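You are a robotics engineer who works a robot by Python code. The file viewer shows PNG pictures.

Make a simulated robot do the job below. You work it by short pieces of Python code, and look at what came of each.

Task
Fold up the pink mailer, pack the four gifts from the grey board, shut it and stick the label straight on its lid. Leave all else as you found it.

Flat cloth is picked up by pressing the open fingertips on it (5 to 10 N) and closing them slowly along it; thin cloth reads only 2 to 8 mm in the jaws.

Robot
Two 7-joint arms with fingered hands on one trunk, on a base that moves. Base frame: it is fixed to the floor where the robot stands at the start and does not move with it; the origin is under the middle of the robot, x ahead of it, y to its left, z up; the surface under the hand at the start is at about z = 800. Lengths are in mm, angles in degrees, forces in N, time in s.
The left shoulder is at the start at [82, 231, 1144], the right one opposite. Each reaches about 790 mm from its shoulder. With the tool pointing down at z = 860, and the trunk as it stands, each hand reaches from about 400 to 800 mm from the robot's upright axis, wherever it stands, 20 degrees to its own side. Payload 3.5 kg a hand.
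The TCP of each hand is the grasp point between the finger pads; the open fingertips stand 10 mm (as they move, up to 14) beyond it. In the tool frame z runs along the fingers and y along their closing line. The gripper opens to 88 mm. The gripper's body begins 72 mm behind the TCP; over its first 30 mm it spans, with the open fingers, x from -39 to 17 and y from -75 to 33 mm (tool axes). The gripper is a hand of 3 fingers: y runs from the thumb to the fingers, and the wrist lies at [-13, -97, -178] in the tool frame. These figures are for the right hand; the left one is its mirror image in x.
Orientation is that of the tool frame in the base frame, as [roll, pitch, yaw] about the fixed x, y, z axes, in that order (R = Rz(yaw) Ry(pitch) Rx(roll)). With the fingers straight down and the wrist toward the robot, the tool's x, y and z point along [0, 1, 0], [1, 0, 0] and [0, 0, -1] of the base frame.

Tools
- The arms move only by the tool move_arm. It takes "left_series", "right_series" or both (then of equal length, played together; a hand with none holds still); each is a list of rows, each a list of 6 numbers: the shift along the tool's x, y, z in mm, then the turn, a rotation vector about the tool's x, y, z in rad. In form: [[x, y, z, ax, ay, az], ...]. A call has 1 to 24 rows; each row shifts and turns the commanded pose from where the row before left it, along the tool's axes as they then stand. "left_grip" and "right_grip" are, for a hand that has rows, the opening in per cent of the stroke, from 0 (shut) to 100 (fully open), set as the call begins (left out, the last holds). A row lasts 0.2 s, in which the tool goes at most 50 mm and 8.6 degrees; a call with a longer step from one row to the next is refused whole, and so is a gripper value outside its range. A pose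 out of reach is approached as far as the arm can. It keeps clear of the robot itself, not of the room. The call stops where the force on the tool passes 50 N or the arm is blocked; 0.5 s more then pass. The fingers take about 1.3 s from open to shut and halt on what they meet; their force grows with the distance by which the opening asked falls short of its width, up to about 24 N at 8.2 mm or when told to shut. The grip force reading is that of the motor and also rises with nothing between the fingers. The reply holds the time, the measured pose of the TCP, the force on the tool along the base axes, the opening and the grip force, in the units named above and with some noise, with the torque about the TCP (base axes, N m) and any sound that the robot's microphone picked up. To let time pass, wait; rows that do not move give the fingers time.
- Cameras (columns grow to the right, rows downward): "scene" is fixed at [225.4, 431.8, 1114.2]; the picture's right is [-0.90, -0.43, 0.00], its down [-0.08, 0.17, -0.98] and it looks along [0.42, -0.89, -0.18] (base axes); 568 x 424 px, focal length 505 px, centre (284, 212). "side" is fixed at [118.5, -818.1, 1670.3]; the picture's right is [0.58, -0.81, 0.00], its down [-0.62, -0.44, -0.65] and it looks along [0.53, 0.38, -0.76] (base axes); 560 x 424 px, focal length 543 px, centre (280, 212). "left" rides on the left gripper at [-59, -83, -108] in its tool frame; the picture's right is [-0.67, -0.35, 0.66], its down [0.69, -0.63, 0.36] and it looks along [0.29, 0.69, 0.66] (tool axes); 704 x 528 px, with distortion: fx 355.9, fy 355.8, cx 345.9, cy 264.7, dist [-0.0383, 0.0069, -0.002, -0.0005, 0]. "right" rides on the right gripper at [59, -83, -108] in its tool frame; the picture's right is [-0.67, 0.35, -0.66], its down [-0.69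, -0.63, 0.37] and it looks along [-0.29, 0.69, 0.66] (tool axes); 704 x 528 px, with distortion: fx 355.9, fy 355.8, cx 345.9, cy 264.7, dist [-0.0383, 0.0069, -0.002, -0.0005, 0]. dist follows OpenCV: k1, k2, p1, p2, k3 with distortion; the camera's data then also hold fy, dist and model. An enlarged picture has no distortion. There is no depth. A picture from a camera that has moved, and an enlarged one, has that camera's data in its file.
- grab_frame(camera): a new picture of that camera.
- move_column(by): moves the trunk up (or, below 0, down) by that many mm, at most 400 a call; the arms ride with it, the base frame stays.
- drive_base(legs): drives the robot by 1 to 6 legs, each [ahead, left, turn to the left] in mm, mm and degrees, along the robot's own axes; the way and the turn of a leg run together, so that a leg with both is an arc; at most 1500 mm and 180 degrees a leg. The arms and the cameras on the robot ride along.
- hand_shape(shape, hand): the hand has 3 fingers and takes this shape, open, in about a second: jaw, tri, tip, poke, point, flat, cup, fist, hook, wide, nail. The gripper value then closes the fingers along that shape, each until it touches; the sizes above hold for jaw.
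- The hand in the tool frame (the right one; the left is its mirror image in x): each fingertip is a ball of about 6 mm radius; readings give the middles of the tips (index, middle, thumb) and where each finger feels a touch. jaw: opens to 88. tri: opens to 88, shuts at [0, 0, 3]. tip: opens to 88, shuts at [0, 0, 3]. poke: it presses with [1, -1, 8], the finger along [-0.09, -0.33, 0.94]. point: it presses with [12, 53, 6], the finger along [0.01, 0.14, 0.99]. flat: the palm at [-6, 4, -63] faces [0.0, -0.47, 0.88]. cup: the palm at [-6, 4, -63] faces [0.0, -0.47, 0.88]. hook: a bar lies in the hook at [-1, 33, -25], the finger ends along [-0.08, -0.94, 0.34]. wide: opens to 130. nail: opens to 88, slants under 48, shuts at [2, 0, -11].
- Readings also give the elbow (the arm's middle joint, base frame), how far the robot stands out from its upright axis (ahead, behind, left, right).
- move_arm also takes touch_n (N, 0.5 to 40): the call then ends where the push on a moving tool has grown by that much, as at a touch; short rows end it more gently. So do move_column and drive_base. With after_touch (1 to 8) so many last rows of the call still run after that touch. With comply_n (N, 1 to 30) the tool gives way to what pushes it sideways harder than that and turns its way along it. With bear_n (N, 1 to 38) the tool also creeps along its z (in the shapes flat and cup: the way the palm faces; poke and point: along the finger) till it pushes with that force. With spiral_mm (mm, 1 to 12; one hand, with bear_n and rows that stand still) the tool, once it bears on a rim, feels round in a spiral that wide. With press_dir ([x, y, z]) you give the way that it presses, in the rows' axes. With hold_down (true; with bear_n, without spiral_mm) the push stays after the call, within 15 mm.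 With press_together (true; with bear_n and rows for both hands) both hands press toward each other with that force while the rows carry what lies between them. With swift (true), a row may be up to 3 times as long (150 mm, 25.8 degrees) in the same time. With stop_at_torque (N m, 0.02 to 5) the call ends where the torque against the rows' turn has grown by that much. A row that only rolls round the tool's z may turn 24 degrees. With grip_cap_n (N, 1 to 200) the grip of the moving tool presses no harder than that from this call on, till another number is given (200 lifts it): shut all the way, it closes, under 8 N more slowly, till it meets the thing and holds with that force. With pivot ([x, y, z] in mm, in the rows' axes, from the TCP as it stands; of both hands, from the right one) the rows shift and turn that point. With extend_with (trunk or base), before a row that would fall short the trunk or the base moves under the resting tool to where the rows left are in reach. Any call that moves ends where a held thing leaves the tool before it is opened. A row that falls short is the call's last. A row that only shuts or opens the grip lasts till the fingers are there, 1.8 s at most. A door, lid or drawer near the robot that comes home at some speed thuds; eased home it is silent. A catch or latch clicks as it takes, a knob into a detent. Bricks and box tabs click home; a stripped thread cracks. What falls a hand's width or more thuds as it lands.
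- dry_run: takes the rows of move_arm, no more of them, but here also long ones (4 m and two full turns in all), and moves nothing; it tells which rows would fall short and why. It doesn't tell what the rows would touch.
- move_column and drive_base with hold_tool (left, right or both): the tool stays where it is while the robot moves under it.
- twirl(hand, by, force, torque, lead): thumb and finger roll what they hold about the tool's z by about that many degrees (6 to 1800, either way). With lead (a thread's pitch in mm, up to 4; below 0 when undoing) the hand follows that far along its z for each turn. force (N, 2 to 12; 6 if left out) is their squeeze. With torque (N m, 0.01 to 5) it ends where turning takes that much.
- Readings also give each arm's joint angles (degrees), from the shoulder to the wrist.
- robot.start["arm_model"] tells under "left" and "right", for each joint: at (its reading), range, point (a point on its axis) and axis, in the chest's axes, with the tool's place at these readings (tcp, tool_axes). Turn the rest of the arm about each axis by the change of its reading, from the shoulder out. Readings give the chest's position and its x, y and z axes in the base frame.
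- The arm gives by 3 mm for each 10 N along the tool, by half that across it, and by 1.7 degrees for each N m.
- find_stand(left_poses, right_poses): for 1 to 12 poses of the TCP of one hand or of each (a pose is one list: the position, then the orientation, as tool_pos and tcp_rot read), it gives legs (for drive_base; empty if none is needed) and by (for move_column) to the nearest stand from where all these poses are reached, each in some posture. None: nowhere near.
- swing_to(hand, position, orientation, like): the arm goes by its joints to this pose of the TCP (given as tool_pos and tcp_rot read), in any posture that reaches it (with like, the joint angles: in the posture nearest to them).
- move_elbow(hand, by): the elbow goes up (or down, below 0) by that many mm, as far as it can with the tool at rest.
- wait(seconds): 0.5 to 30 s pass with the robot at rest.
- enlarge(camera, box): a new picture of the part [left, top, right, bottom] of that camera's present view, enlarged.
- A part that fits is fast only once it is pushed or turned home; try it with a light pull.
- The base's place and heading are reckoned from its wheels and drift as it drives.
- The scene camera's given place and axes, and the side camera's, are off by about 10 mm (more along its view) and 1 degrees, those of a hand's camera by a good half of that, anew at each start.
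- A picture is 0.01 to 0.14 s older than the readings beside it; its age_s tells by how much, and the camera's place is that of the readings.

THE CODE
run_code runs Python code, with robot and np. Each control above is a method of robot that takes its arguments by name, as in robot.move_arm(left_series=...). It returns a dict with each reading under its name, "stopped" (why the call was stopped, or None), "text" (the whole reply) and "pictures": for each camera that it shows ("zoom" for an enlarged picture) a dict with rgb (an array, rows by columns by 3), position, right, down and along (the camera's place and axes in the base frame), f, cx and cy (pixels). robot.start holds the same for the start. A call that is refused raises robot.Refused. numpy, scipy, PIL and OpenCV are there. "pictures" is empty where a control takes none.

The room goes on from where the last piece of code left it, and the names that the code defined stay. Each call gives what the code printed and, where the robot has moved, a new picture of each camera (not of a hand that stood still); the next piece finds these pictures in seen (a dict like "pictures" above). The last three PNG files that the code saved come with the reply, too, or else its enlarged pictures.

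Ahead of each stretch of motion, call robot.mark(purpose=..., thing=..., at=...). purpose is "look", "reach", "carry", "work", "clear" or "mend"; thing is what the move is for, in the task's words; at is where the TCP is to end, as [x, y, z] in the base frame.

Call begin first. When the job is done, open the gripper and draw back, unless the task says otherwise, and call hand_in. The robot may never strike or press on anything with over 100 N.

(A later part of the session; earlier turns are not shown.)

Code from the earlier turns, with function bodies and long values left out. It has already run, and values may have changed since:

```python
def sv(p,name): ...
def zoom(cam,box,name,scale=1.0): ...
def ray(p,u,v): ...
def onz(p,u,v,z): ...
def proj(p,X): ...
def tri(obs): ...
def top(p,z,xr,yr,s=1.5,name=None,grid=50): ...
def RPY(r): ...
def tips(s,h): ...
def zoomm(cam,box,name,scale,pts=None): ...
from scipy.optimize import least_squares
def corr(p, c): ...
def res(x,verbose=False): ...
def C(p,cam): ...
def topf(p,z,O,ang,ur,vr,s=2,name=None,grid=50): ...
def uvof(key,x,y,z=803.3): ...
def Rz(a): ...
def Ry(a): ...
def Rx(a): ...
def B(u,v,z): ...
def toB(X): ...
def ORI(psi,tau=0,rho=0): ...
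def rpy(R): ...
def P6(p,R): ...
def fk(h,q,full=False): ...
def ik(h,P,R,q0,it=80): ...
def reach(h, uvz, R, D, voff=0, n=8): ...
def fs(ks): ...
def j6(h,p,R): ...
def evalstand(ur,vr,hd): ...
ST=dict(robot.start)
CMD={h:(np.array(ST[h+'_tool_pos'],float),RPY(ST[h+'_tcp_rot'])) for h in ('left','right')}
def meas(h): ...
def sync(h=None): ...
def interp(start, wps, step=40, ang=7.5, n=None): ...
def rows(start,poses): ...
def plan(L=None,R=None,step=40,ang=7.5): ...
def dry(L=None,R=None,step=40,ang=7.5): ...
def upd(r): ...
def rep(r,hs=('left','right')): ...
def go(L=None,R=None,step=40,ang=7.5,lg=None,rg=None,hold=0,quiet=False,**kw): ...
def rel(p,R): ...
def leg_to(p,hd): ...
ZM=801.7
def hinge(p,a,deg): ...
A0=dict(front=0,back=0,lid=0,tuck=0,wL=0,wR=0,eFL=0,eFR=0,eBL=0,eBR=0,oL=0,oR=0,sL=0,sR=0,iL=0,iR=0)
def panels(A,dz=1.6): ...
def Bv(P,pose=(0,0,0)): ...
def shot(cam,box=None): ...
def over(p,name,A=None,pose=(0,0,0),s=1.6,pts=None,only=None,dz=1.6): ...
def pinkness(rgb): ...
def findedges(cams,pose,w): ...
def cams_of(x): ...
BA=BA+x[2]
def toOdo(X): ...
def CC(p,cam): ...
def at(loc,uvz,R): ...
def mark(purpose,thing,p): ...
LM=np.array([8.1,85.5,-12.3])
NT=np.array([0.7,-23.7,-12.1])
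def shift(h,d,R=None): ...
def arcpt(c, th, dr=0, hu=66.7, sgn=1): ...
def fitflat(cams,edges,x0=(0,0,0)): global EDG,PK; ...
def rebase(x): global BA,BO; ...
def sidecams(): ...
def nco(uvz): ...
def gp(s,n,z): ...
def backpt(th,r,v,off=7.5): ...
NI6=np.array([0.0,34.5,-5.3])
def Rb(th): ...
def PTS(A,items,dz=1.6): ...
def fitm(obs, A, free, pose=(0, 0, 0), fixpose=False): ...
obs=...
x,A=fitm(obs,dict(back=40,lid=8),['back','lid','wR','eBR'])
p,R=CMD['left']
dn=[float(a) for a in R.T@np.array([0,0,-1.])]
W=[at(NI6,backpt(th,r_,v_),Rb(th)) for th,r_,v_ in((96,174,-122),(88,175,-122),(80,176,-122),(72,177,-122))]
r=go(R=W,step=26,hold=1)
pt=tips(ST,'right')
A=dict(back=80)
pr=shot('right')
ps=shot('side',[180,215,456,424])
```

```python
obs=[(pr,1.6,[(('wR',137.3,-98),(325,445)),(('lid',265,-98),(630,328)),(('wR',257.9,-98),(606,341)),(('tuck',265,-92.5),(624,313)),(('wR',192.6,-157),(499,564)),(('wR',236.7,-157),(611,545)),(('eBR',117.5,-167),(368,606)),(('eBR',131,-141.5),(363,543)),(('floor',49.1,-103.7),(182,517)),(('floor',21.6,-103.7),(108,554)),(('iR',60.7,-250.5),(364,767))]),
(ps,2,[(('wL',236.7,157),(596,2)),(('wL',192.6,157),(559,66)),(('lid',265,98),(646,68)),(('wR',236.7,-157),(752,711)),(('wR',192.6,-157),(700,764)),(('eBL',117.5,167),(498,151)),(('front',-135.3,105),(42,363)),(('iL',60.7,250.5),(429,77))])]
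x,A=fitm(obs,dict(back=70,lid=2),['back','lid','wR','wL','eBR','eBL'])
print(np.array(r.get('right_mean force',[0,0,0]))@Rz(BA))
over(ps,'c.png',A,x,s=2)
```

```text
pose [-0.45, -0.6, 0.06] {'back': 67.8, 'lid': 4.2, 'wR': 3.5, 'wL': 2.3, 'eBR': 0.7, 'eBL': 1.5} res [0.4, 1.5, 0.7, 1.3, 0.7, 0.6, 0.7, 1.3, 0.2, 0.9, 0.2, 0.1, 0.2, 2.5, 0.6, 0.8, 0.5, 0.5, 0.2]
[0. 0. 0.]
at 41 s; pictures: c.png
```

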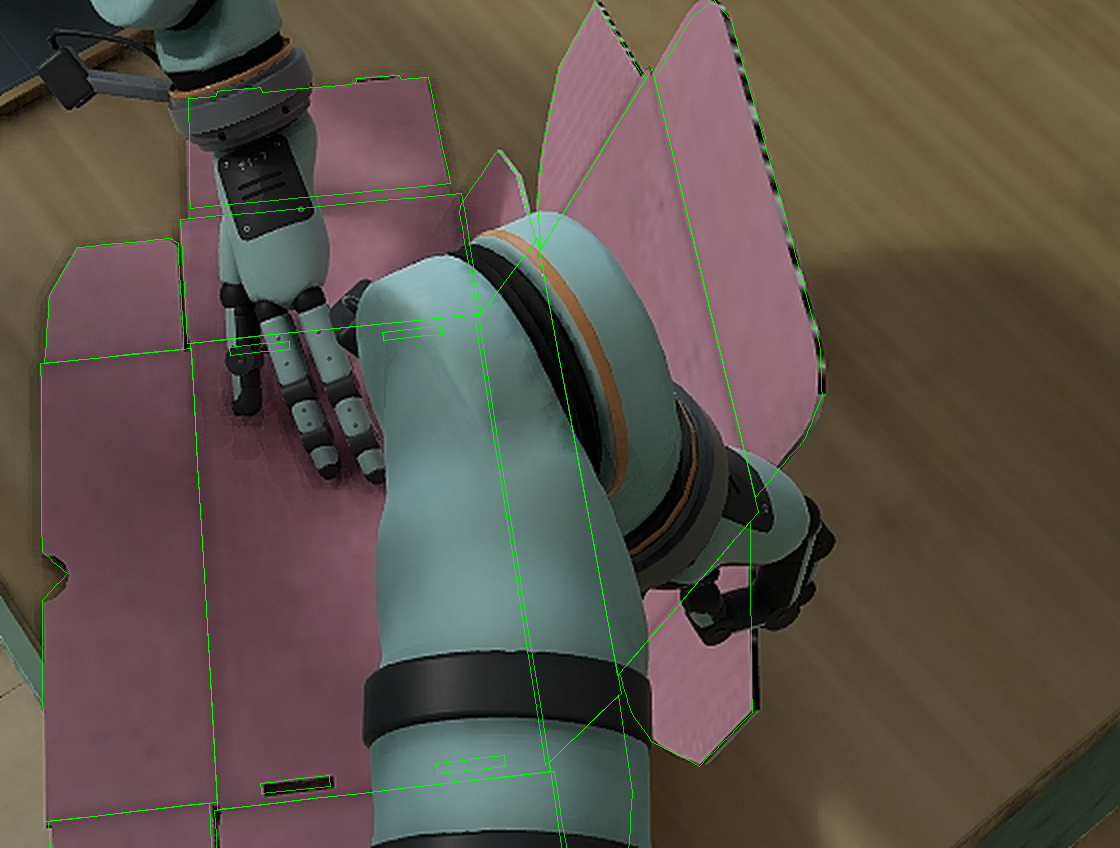

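```python
pL,RLm=meas('left')
ax=np.array([0,-.6,-.8]); e1_=np.array([1,0,0.]); e2_=np.cross(ax,e1_)
ring=np.array([np.array([13,-64,-134])+ax*s_+38*(np.cos(a)*e1_+np.sin(a)*e2_) for a in np.linspace(0,2*np.pi,24,endpoint=False) for s_ in(-22,0,25)])
ringw=pL+ring@RLm.T
over(ps,'a.png',None,s=2,pts=ringw)
for bk in (110,116,122,128):
    Pn=panels(dict(back=bk,lid=8))
    out=[]
    for k in('wL','eBL'):
        P=Pn[k]; P=np.vstack([P,P[:1]]); Q=np.vstack([np.linspace(a,b,10) for a,b in zip(P[:-1],P[1:])])
        out.append(np.linalg.norm(Q[:,None]-toB(ringw)[None],axis=2).min().round(0))
    print(bk,out)
def Rb2(th):
    f=np.clip((th-72)/58,0,1); return ORI(17+20*f,-11-12*f,-9-13*f)
W=[at(NI6,backpt(th,r_,v_),Rb2(th)) for th,r_,v_ in((80,174,-122),(90,172,-121),(100,171,-120),(108,171,-120),(116,171,-120),(123,171,-120),(130,171,-120))]
r=dry(R=W)
```

```text
110 [np.float64(13.0), np.float64(70.0)]
116 [np.float64(3.0), np.float64(69.0)]
122 [np.float64(4.0), np.float64(68.0)]
128 [np.float64(9.0), np.float64(68.0)]
every row is in reach
right fingertips at the last pose, as now bent (base frame): [[341.0, -609.0, 938.0], [322.0, -599.0, 985.0], [277.0, -596.0, 966.0]]
at 41 s; pictures: scene, side, a.png
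```

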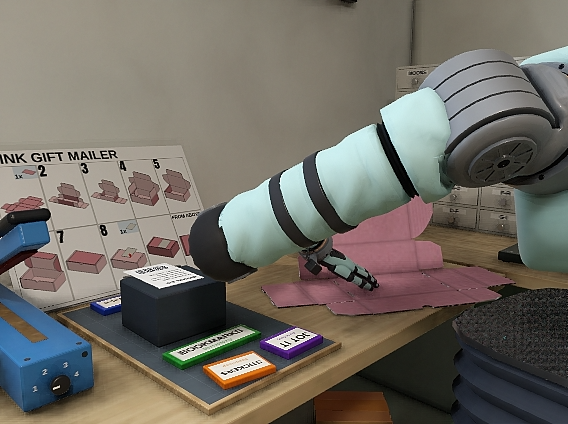

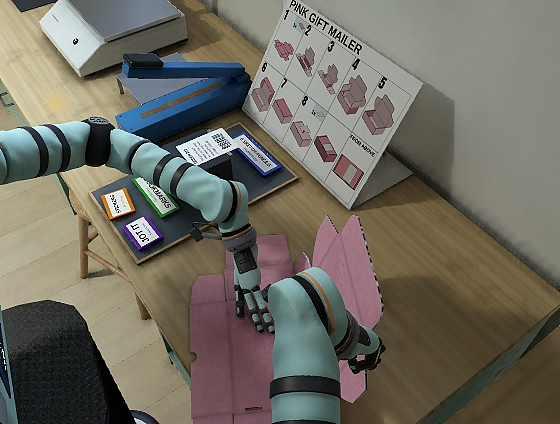

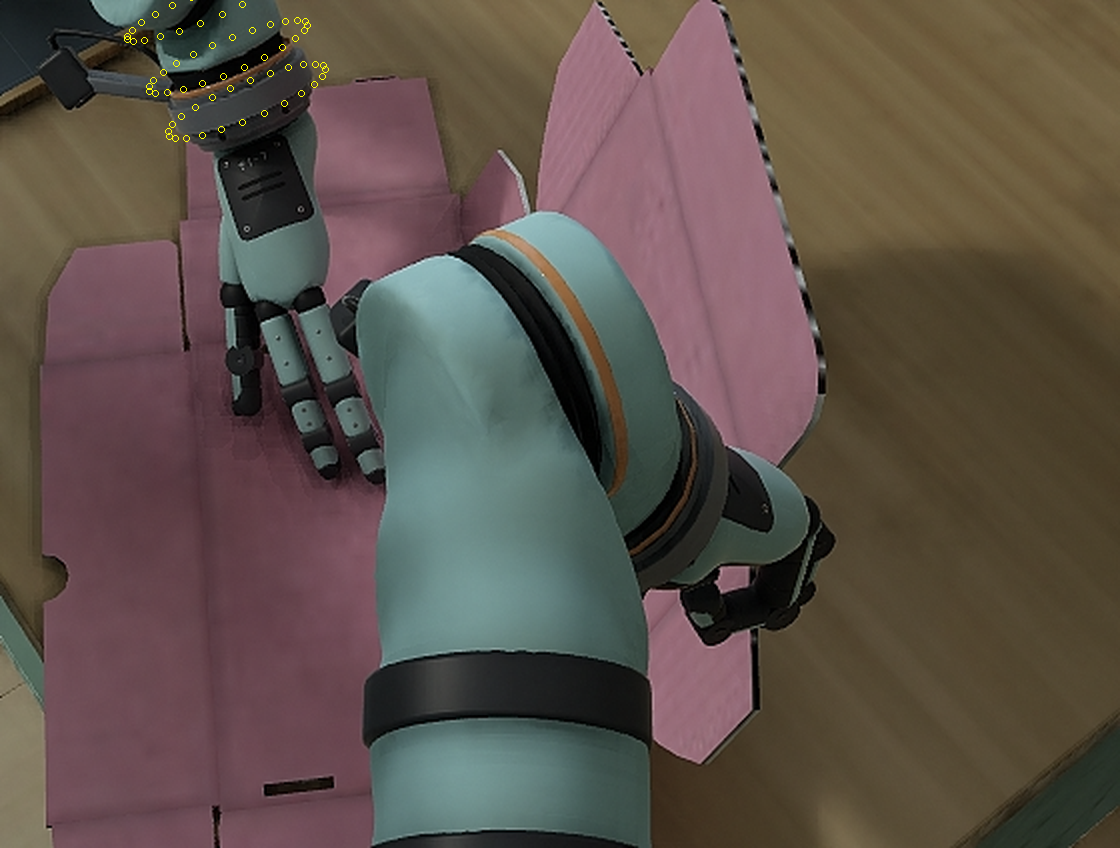

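```python
mark('work','lid and back wall of the mailer',W[-1][0])
r=go(R=W,step=30,hold=4)
print(np.array(r.get('right_mean force'))@Rz(BA),np.array(r.get('left_mean force'))@Rz(BA))
pt=tips(ST,'right'); A=dict(back=123,lid=9,wR=6)
pr=shot('right'); over(pr,'b.png',A,pts=pt)
ps=shot('side',[150,215,426,424]); over(ps,'c.png',A,s=2)
```

```text
t 44.1 stopped: None
right B [ -63.3 -146.3  949.5] cmdErr [-0.1 -4.4  3. ] 0.5 F [1.8 1.4 0.6] w 57.7 ff 0.1 q [87, 64, -67, 141, 120, -128, 109]
   tips [[-37.6, -124.6, 940.7], [-57.3, -131.4, 986.9], [-88.7, -163.5, 968.3]] elbow [ -28. -389. 1147.]
  >> left_touch: [[-9.8, 80.8, -18.2], [7.8, 87.9, -12.2], -]
  >> right_touch: [[2.6, 34.9, 2.0], -, -]
  >> right joints allow a turn about the tool's z of: [90.0, -100.0]
[ 1.6 -0.2  0.6] [-0.9  1.4 13.9]
at 44 s; pictures: scene, right, left, side, b.png, c.png
```

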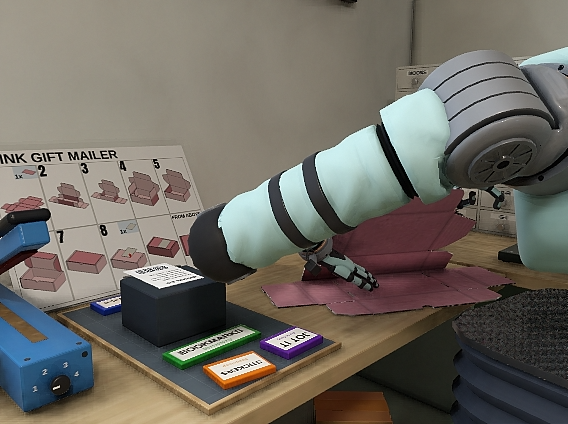

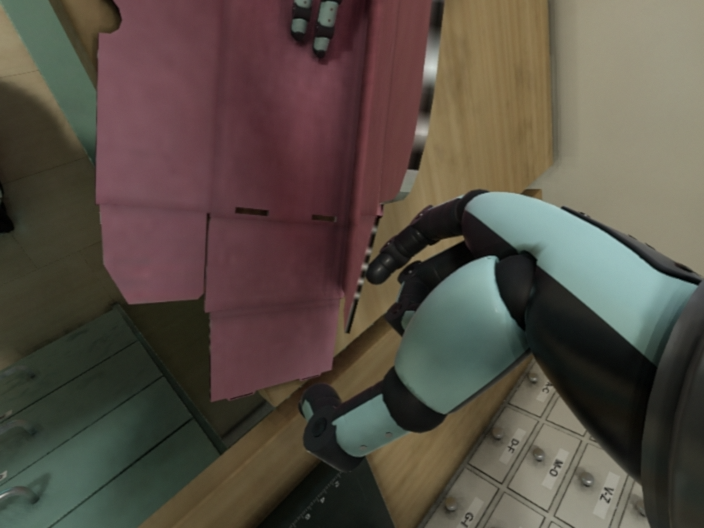

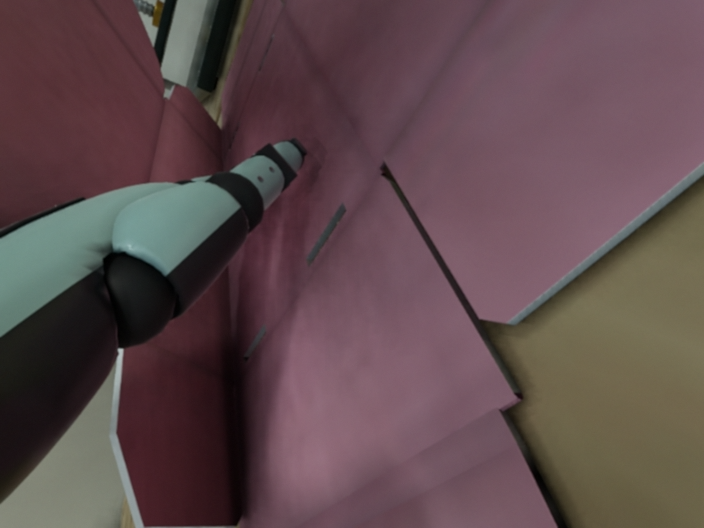

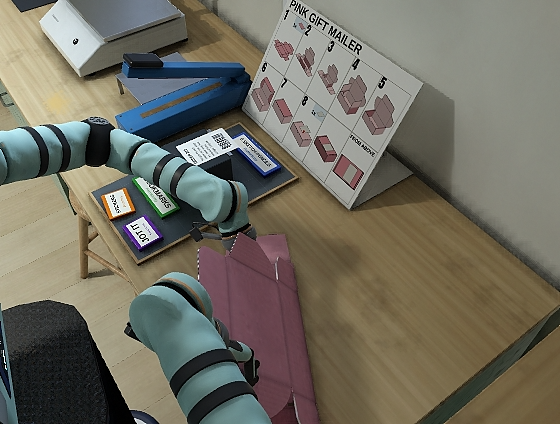

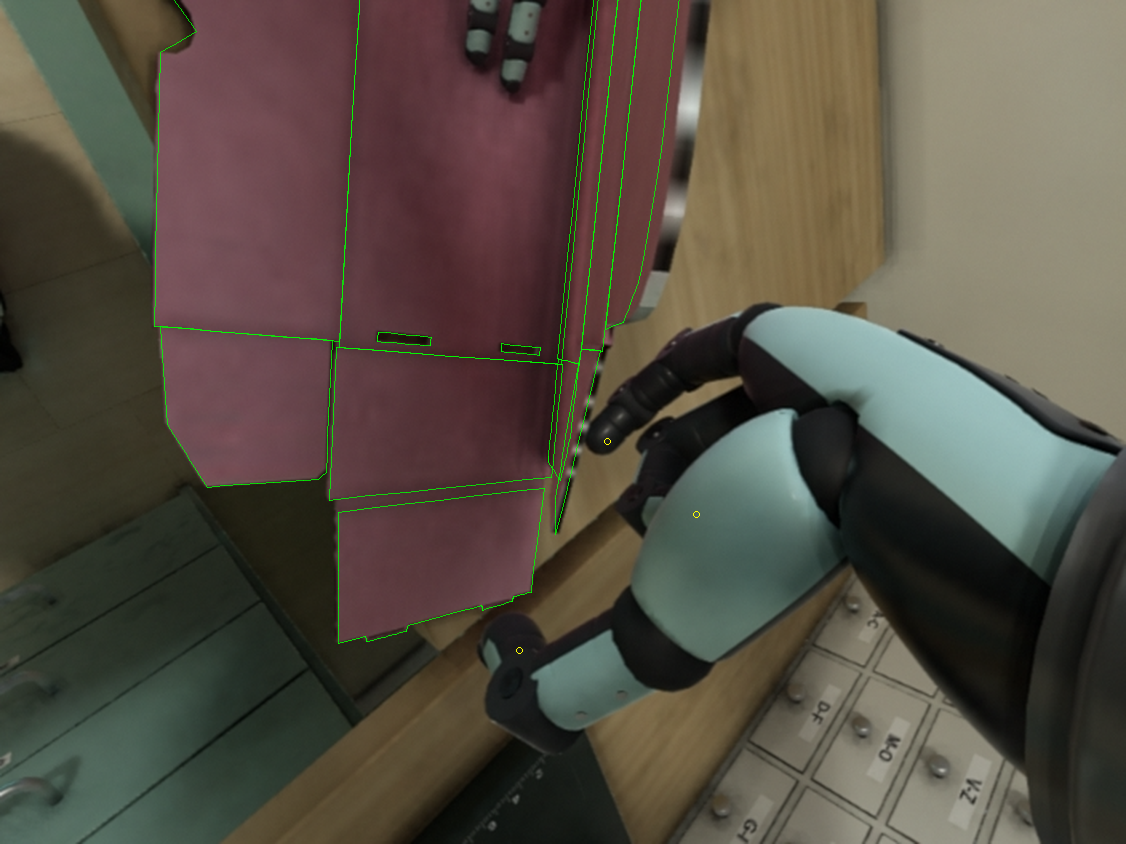

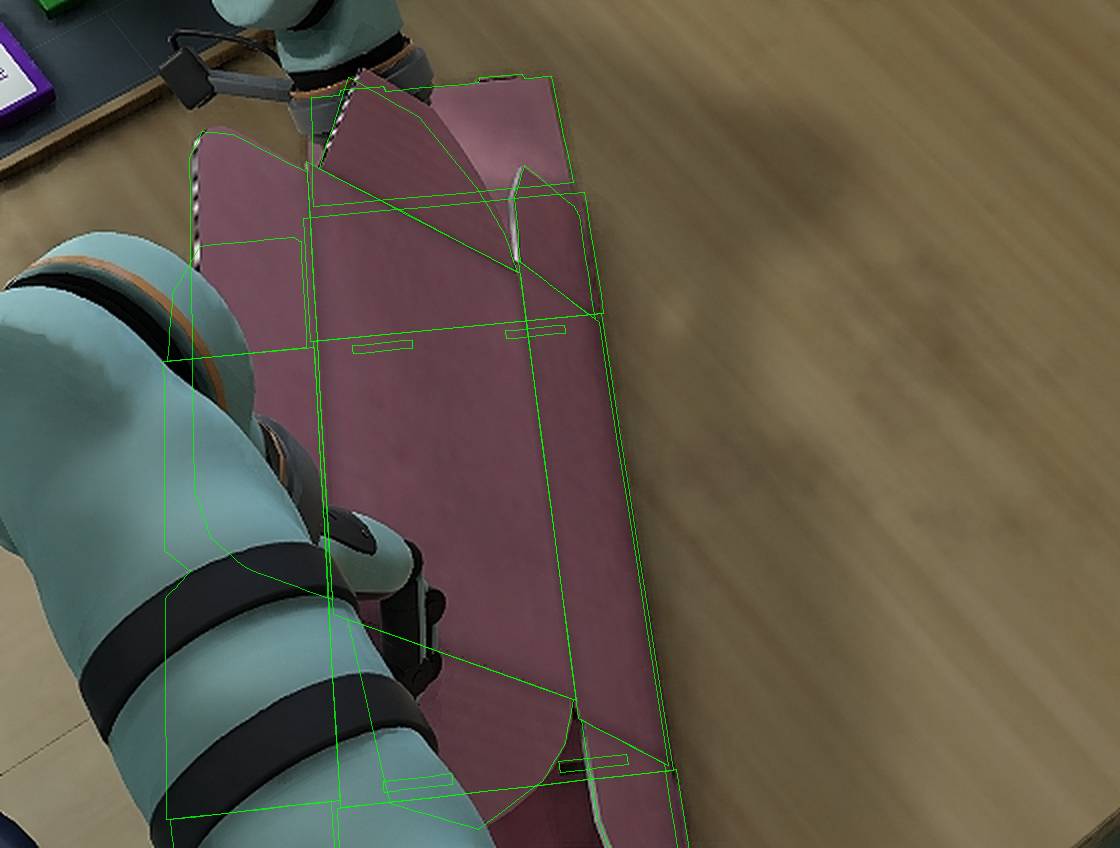

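```python
W=[at(NI6,backpt(th,r_,v_),Rb2(th)) for th,r_,v_ in((122,172,-120),(113,173,-120),(104,174,-120),(95,175,-121),(85,176,-121),(74,178,-122))]
mark('clear','lid and back wall of the mailer',W[-1][0])
r=go(R=W,step=32,hold=1)
pt=tips(ST,'right'); A=dict(back=82,lid=3)
pr=shot('right'); over(pr,'b.png',A,pts=pt)
ps=shot('side',[180,190,456,399]); over(ps,'c.png',A,s=2)
```

```text
t 46.0 stopped: None
right B [  87.8 -135.1  972.3] cmdErr [-2.2 -1.7 -0.1] 0.5 F [0.8 0.3 0. ] w 58.7 ff 0.0 q [76, 66, -51, 115, 104, -117, 97]
   tips [[121.2, -123.6, 968.9], [93.8, -133.8, 1012.5], [55.6, -145.1, 984.7]] elbow [ -42. -413. 1121.]
  >> left_touch: [[-10.6, 81.6, -17.4], [8.2, 88.7, -12.3], -]
  >> right joints allow a turn about the tool's z of: [100.0, -110.0]
at 46 s; pictures: scene, right, left, side, b.png, c.png
```

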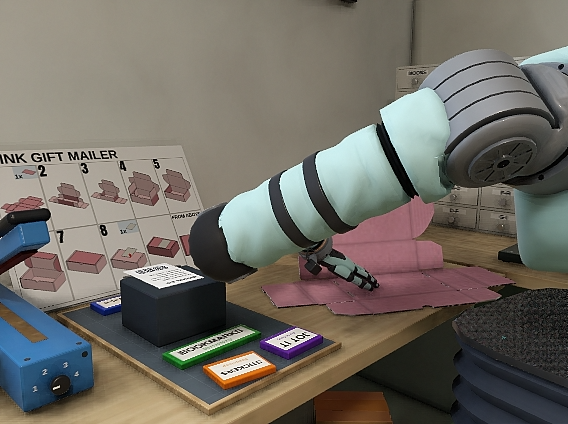

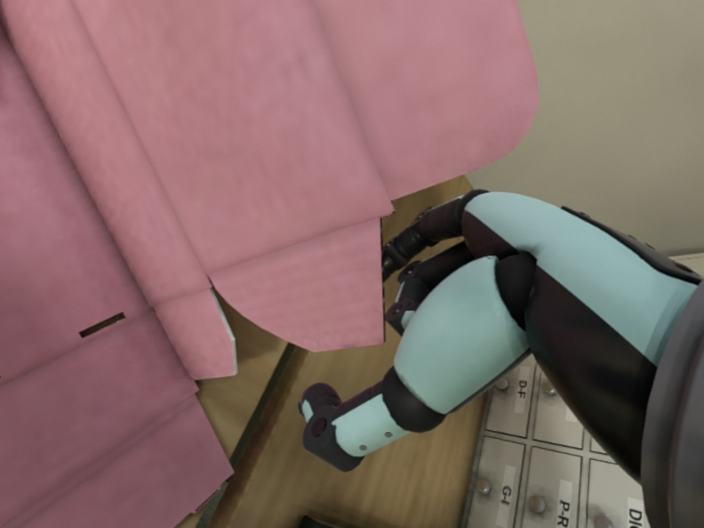

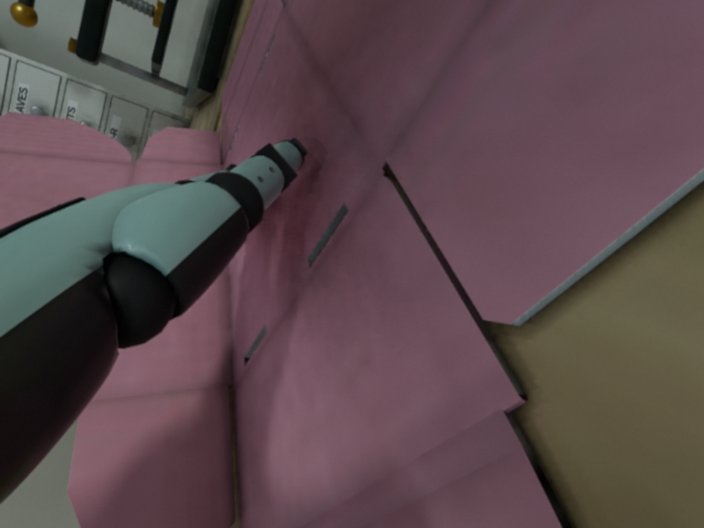

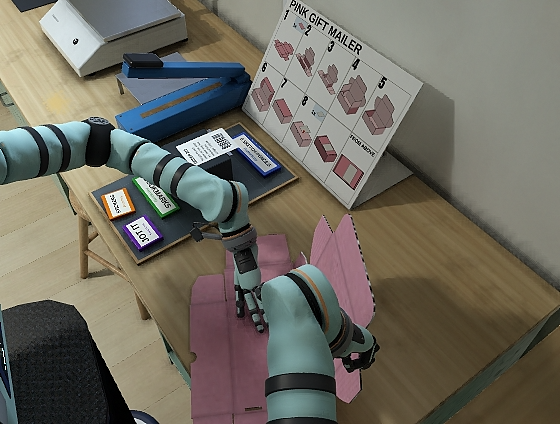

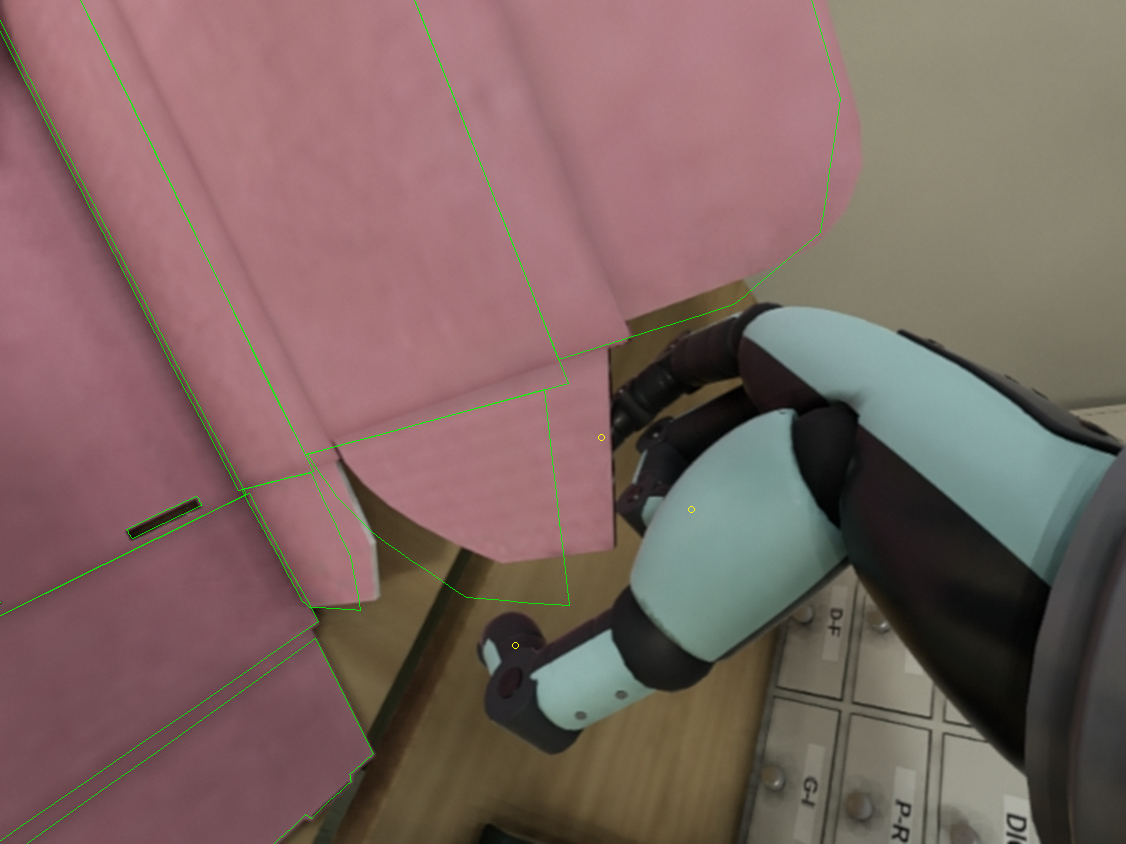

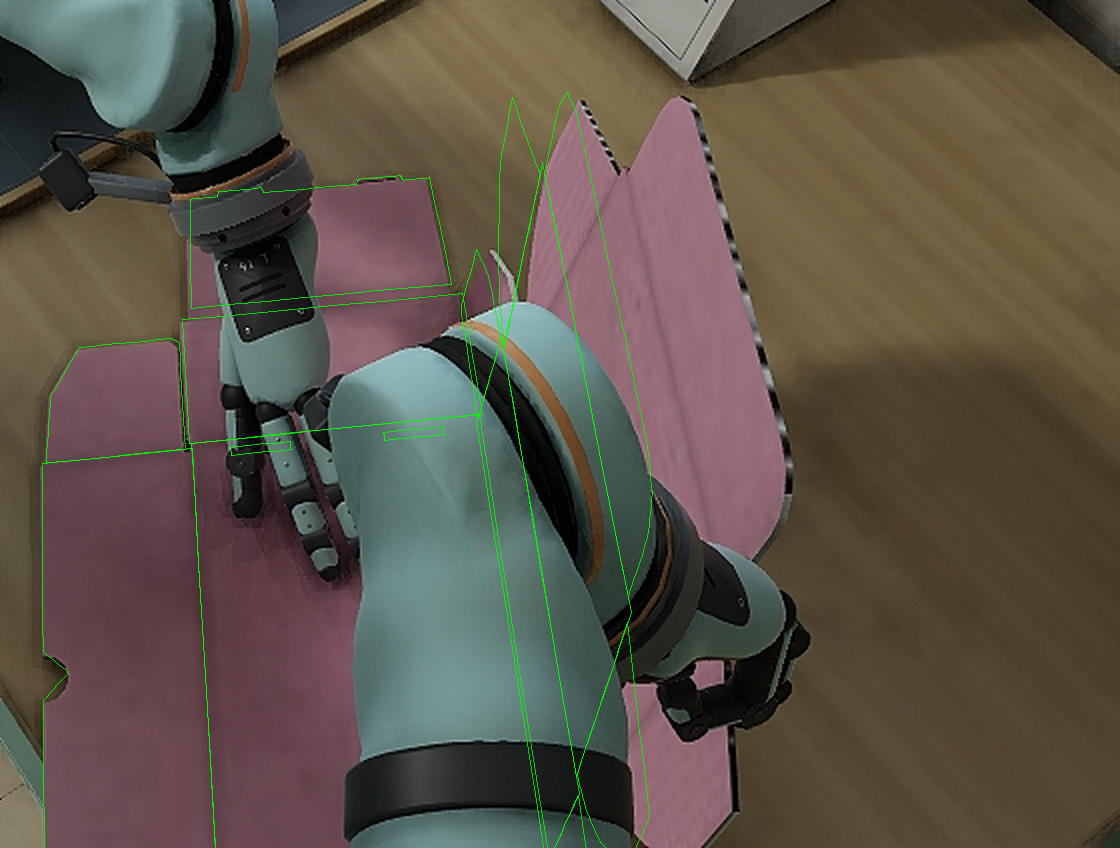

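```python
rebase((-0.4,-0.5,0.05))
FE0=toOdo([407.6,-290.8,800]); FE1=toOdo([261.8,-734.6,800])
a,b=toB(FE0),toB(FE1); print(a,b)
def fedge(v): return a[0]+(v-a[1])*(b[0]-a[0])/(b[1]-a[1])
print([(v,round(fedge(v),1)) for v in (30,0,-30,-50,-70,-105,-177,-250)])
print(toB([*ST['robot x, y, heading'][:2],0]),ST['robot x, y, heading'][2]-BA)
NT6=np.array([-0.3,-35.3,-5.8])
def frontpt(th,r,v,off=8):
    t=np.radians(th); return (-66.7-r*np.cos(t)-off*np.sin(t),v,ZM+r*np.sin(t)-off*np.cos(t))
for psi,tau,rho in ((45,15,-10),(60,15,-20),(30,15,-20)):
    Rf=ORI(psi,tau,rho)
    W=[shift('right',(10,-60,0)),at(NT,(-60,-150,900),ORI(psi,0,rho)),at(NT,(-150,-75,830),Rf),at(NT,(-150,-75,790),Rf),at(NT,frontpt(0,60,-55,11),Rf)]+[at(NT,frontpt(th,56,-55),ORI(psi,tau,rho)) for th in (45,90,150)]
    print(psi,tau,rho); r=dry(R=W)
```

```text
[-227.3  129.7  800. ] [   4.1 -276.1  800. ]
[(30, np.float64(-170.5)), (0, np.float64(-153.4)), (-30, np.float64(-136.2)), (-50, np.float64(-124.8)), (-70, np.float64(-113.4)), (-105, np.float64(-93.5)), (-177, np.float64(-52.4)), (-250, np.float64(-10.8))]
[-462.4  -76.8    0. ] 17.918224209542526
45 15 -10
right hand would fall short: row 7, 8, 9, 10, 11 (row 7: joint 4 at its end (1 is at the shoulder); short by 29.0 mm and 5.0 degrees; another posture of the arm reaches the last pose; with extend_with the robot looks for a place from which the rows are in reach)
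right fingertips at the last pose, as now bent (base frame): [[457.0, -583.0, 844.0], [411.0, -582.0, 870.0], [389.0, -579.0, 827.0]]
60 15 -20
right hand would fall short: row 8, 9, 10, 11, 12, 13 (row 8: joint 4 at its end (1 is at the shoulder); short by 15.0 mm and 4.0 degrees; another posture of the arm reaches the last pose; with extend_with the robot looks for a place from which the rows are in reach)
right fingertips at the last pose, as now bent (base frame): [[457.0, -570.0, 845.0], [411.0, -574.0, 870.0], [389.0, -583.0, 828.0]]
30 15 -20
right hand would fall short: row 7, 8, 9, 10, 11 (row 7: joint 4 at its end (1 is at the shoulder); short by 31.0 mm and 4.0 degrees; another posture of the arm reaches the last pose; with extend_with the robot looks for a place from which the rows are in reach)
right fingertips at the last pose, as now bent (base frame): [[453.0, -599.0, 845.0], [411.0, -580.0, 870.0], [388.0, -577.0, 827.0]]
at 46 s; pictures: scene, side
```

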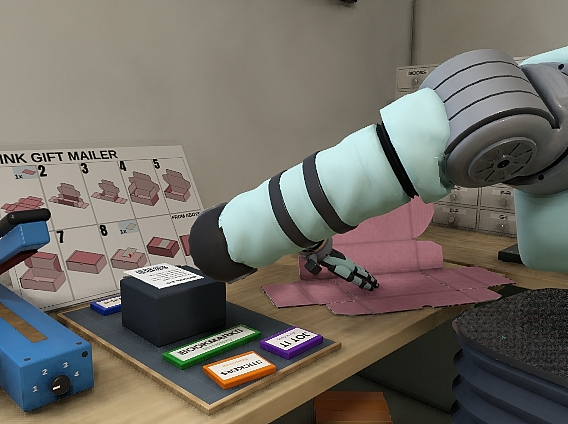

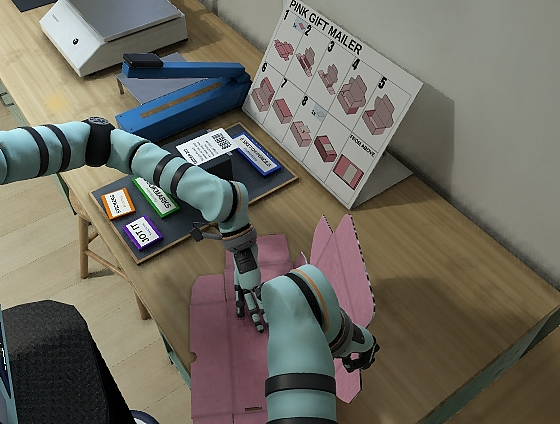

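```python
sync('left')
RL=ORI(-102,0,10)
Lw=[shift('left',(0,0,12)),at(LM,(35,2,820),RL)]
Rf=ORI(45,15,-8)
Rw=[shift('right',(4,-30,8)),shift('right',(-10,-65,0)),at(NT,(-20,-190,900),ORI(40,0,-10))]
SPn=B(-520,-25,0); SHn=BA+3
print(SPn,SHn,479-(SPn[0]*0.947-SPn[1]*0.321))
r=dry(Lw,Rw)
if 'short' not in r['text']:
    mark('reach','front wall of the mailer',Rw[-1][0])
    r=go(Lw,Rw,step=35,rg=45)
    A=dict(back=68,lid=3)
    ps=shot('side',[180,190,456,399]); over(ps,'c.png',A,s=2)
```

```text
[  95.1 -183.1    0. ] -45.71822420954253 330.1446238423276
every row is in reach
left fingertips at the last pose, as now bent (base frame): [[476.0, -564.0, 814.0], [478.0, -585.0, 812.0], [492.0, -525.0, 830.0]]
right fingertips at the last pose, as now bent (base frame): [[357.0, -679.0, 893.0], [319.0, -675.0, 930.0], [287.0, -669.0, 894.0]]
t 47.8 stopped: None
left B [ 50.   87.1 798.3] cmdErr [ 2.9  0.3 -8.2] 2.6 F [-0.2  0.4 -0.3] w 0.0 ff 0.0 q [73, 26, -59, 64, 122, -83, -58]
   tips [[23.8, 11.4, 812.3], [37.6, -2.1, 811.6], [0.9, 48.2, 829.3]] elbow [-206.  299. 1010.]
right B [  -1.6 -178.6  889.5] cmdErr [-1.6 -1.7  1.3] 0.5 F [0.6 0.5 0.1] w 38.9 ff 0.0 q [42, 80, -40, 144, 68, -87, 77]
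   tips [[15.4, -159.6, 899.3], [-3.6, -179.7, 928.9], [-23.8, -193.5, 900.4]] elbow [-119. -513. 1079.]
  >> left joints allow a turn about the tool's z of: [60.0, -180.0]
  >> right joints allow a turn about the tool's z of: [0.0, -300.0]
at 48 s; pictures: scene, right, left, side, c.png
```

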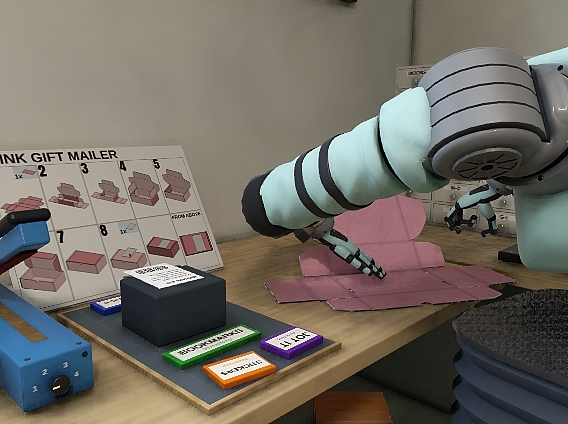

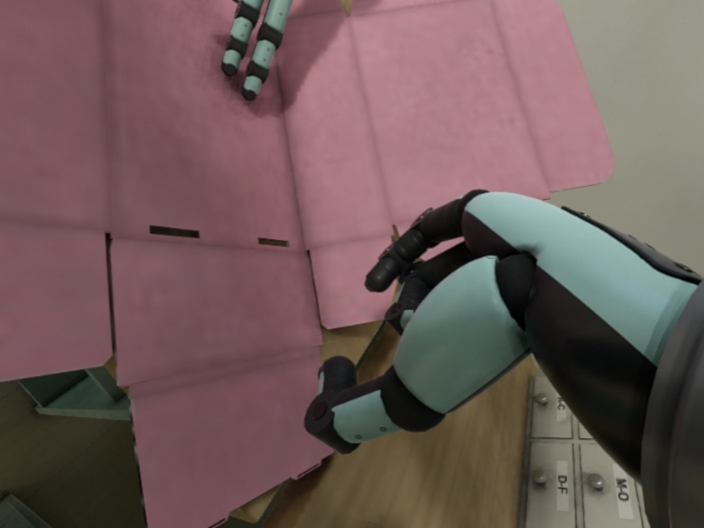

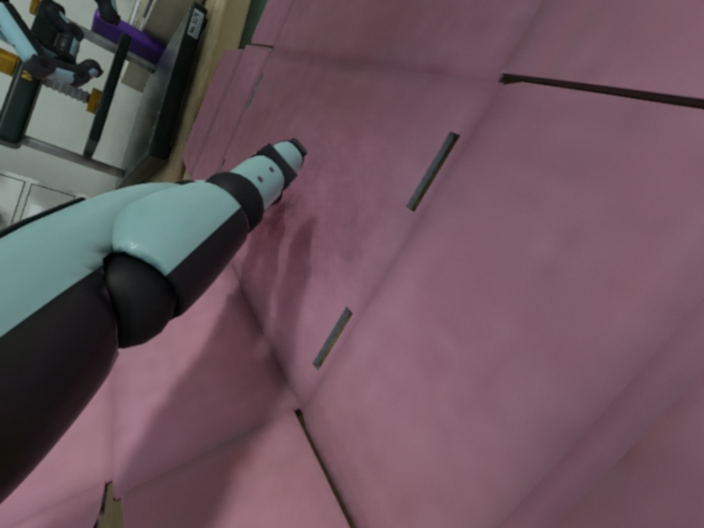

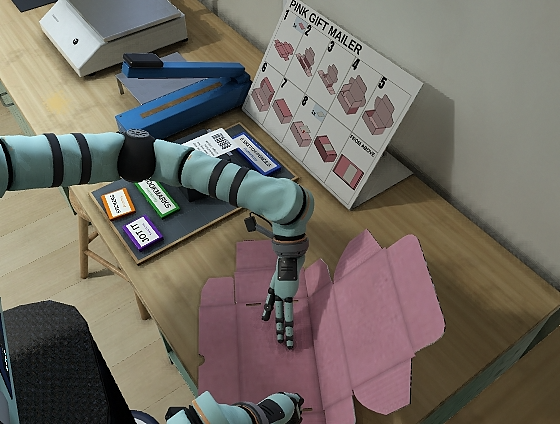

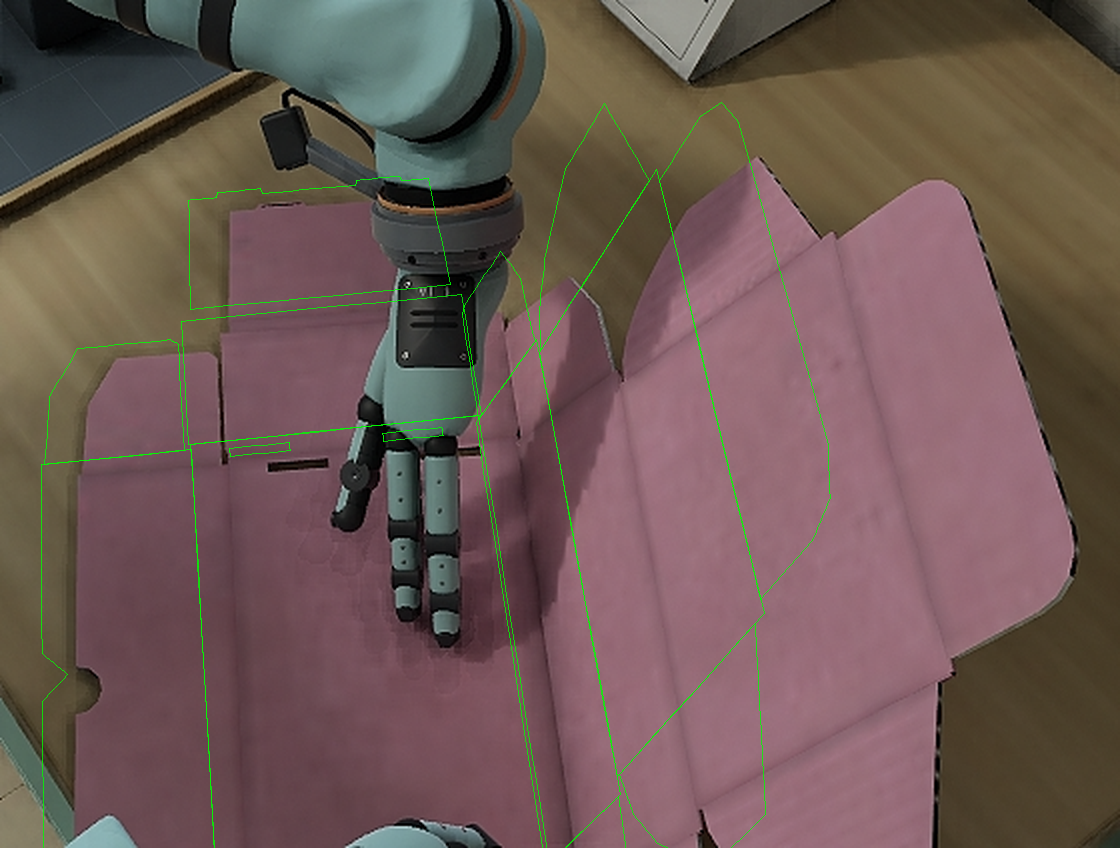

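```python
pr=shot('right')
obs=[(ps,2,[(('wL',236.7,157),(757,157)),(('wL',192.6,157),(686,210)),(('lid',265,98),(832,232)),(('lid',265,-98),(952,676)),(('wR',257.9,-98),(938,684)),(('eBL',117.5,167),(570,277)),(('front',-135.3,105),(78,475)),(('iL',-60.7,250.5),(230,210)),(('oL',-68,177.3),(221,334)),(('floor',-49.1,99.4),(269,472)),(('floor',-21.6,103.7),(328,458)),(('front',-135.3,11.2),(77,668)),(('front',-135.3,-11.2),(77,713)),(('wR',137.3,-98),(702,809))]),
(pr,1,[(('floor',-49.1,-103.7),(150,234)),(('floor',-21.6,-99.4),(198,230)),(('floor',49.1,-103.7),(289,246)),(('oR',-68,-177.3),(118,386)),(('oR',68,-177.3),(322,344)),(('eBR',73.5,-167),(329,329)),(('tuck',265,-92.5),(549,191))])]
x,A=fitm(obs,dict(back=42,lid=2),['back','lid','wR','wL','eBR','eBL','tuck'],pose=(17,-12,0))
over(ps,'c.png',A,x,s=2); over(pr,'b.png',A,x)
print(r['text'])
```

```text
pose [13.77, -10.94, -1.59] {'back': 51.6, 'lid': -0.2, 'wR': 116.9, 'wL': -0.5, 'eBR': -5.7, 'eBL': 0.5, 'tuck': -5.5} res [0.2, 0.3, 0.2, 0.5, 0.5, 0.1, 0.2, 0.6, 0.5, 0.5, 0.2, 1.4, 1.0, 0.2, 0.7, 0.4, 0.6, 1.0, 1.1, 0.9, 0.9]
t: 47.8
left_tool_pos: [555.4, -537.5, 798.3]
left_tcp_rot: [-177.6, -9.0, -61.3]
left_contact_force: [0.2, 0.4, -0.3]
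left_moment: [0.03, 0.02, 0.02]
left_gripper_width: 0.0
left_finger_force: 0.0
left_shape: flat
left_fingertips: [[-6.7, 78.9, -18.6], [9.3, 89.2, -15.7], [-34.1, 47.1, -38.8]]
left_joint angles: [72.6, 26.1, -59.0, 64.5, 121.6, -83.0, -57.8]
left_elbow: [545.7, -205.9, 1009.9]
right_tool_pos: [321.7, -674.0, 889.5]
right_tcp_rot: [-179.6, 10.3, 81.5]
right_contact_force: [0.8, -0.1, 0.1]
right_moment: [0.0, 0.02, 0.01]
right_gripper_width: 38.9
right_finger_force: 0.0
right_shape: nail
right_fingertips: [[1.7, 25.2, -10.4], [-6.6, -2.5, -38.8], [0.9, -26.6, -11.1]]
right_joint angles: [41.5, 80.4, -40.2, 144.1, 68.2, -86.7, 76.9]
right_elbow: [-7.2, -806.1, 1078.9]
left joints allow a turn about the tool's z of: [60.0, -180.0]
right joints allow a turn about the tool's z of: [0.0, -300.0]
trunk travel left (down, up): [-199.0, 256.0]
robot x, y, heading: [94.2, -260.7, -30.8]
stands out: [629.0, 264.0, 352.0, 579.0]
chest position: [114.0, -276.7, 1122.1]
chest axes: [[0.8476, -0.5009, -0.1749], [0.509, 0.8608, 0.0014], [0.1498, -0.0902, 0.9846]]
at 48 s; pictures: c.png, b.png
```

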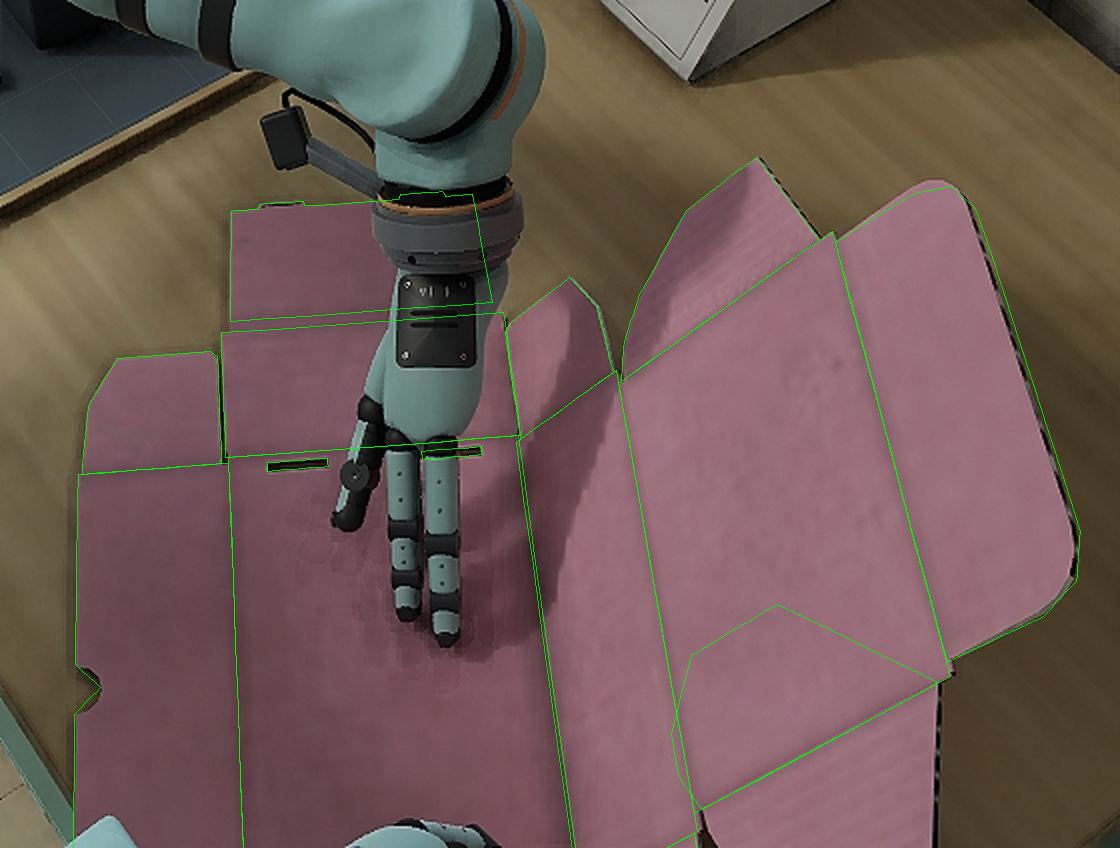

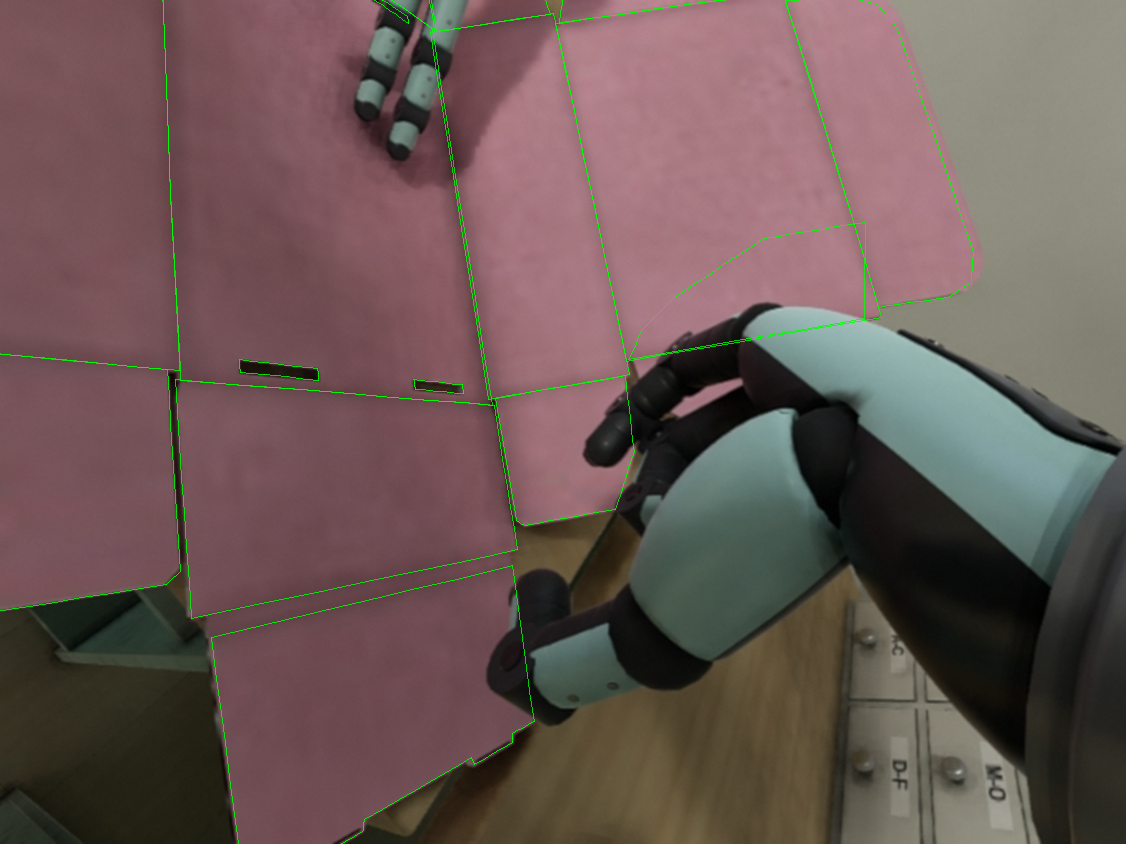

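```python
rebase(x); AS=dict(back=51.6)
SPn=B(-530,-10,0); SHn=BA+5
print(SPn,SHn,479-(SPn[0]*0.947-SPn[1]*0.321))
lg=leg_to(SPn,SHn); print(lg)
sync()
mark('reach','front wall of the mailer',CMD['right'][0])
r=robot.drive_base(legs=[lg],hold_tool='both'); upd(r); rep(r); sync()
print(toB([*ST['robot x, y, heading'][:2],0]),ST['robot x, y, heading'][2]-BA)
pr=shot('right'); pl=shot('left'); over(pr,'a.png',AS); over(pl,'b.png',AS)
ps=shot('side',[230,290,330,366]); over(ps,'c.png',AS,s=2,pts=tips(ST,'left'))
```

```text
[ 111.6 -173.6    0. ] -45.30384396159295 317.5837594555817
[-40.09900886977873, 79.5618813449972, -14.503843961592953]
t 50.6 stopped: None
left B [ 34.4  91.1 797.2] cmdErr [ 0.9 -7.9 -1.1] 1.0 F [ 0.1 -0.3 -0.1] w 0.0 ff 0.1 q [70, 34, -57, 67, 118, -77, -52]
   tips [[7.3, 16.5, 809.0], [22.9, 1.7, 810.1], [-14.3, 51.6, 828.1]] elbow [-206.  338. 1010.]
right B [ -13.7 -175.9  889.2] cmdErr [-2.9 -7.9 -0.3] 1.1 F [-0.1 -1.1  0.5] w 38.9 ff 0.0 q [52, 67, -43, 122, 75, -77, 47]
   tips [[3.2, -156.8, 899.1], [-15.7, -177.2, 928.6], [-35.7, -191.0, 900.0]] elbow [-251. -470. 1053.]
[-529.7  -12.6    0. ] 3.9038439615929548
at 51 s; pictures: scene, right, left, side, a.png, b.png, c.png
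```

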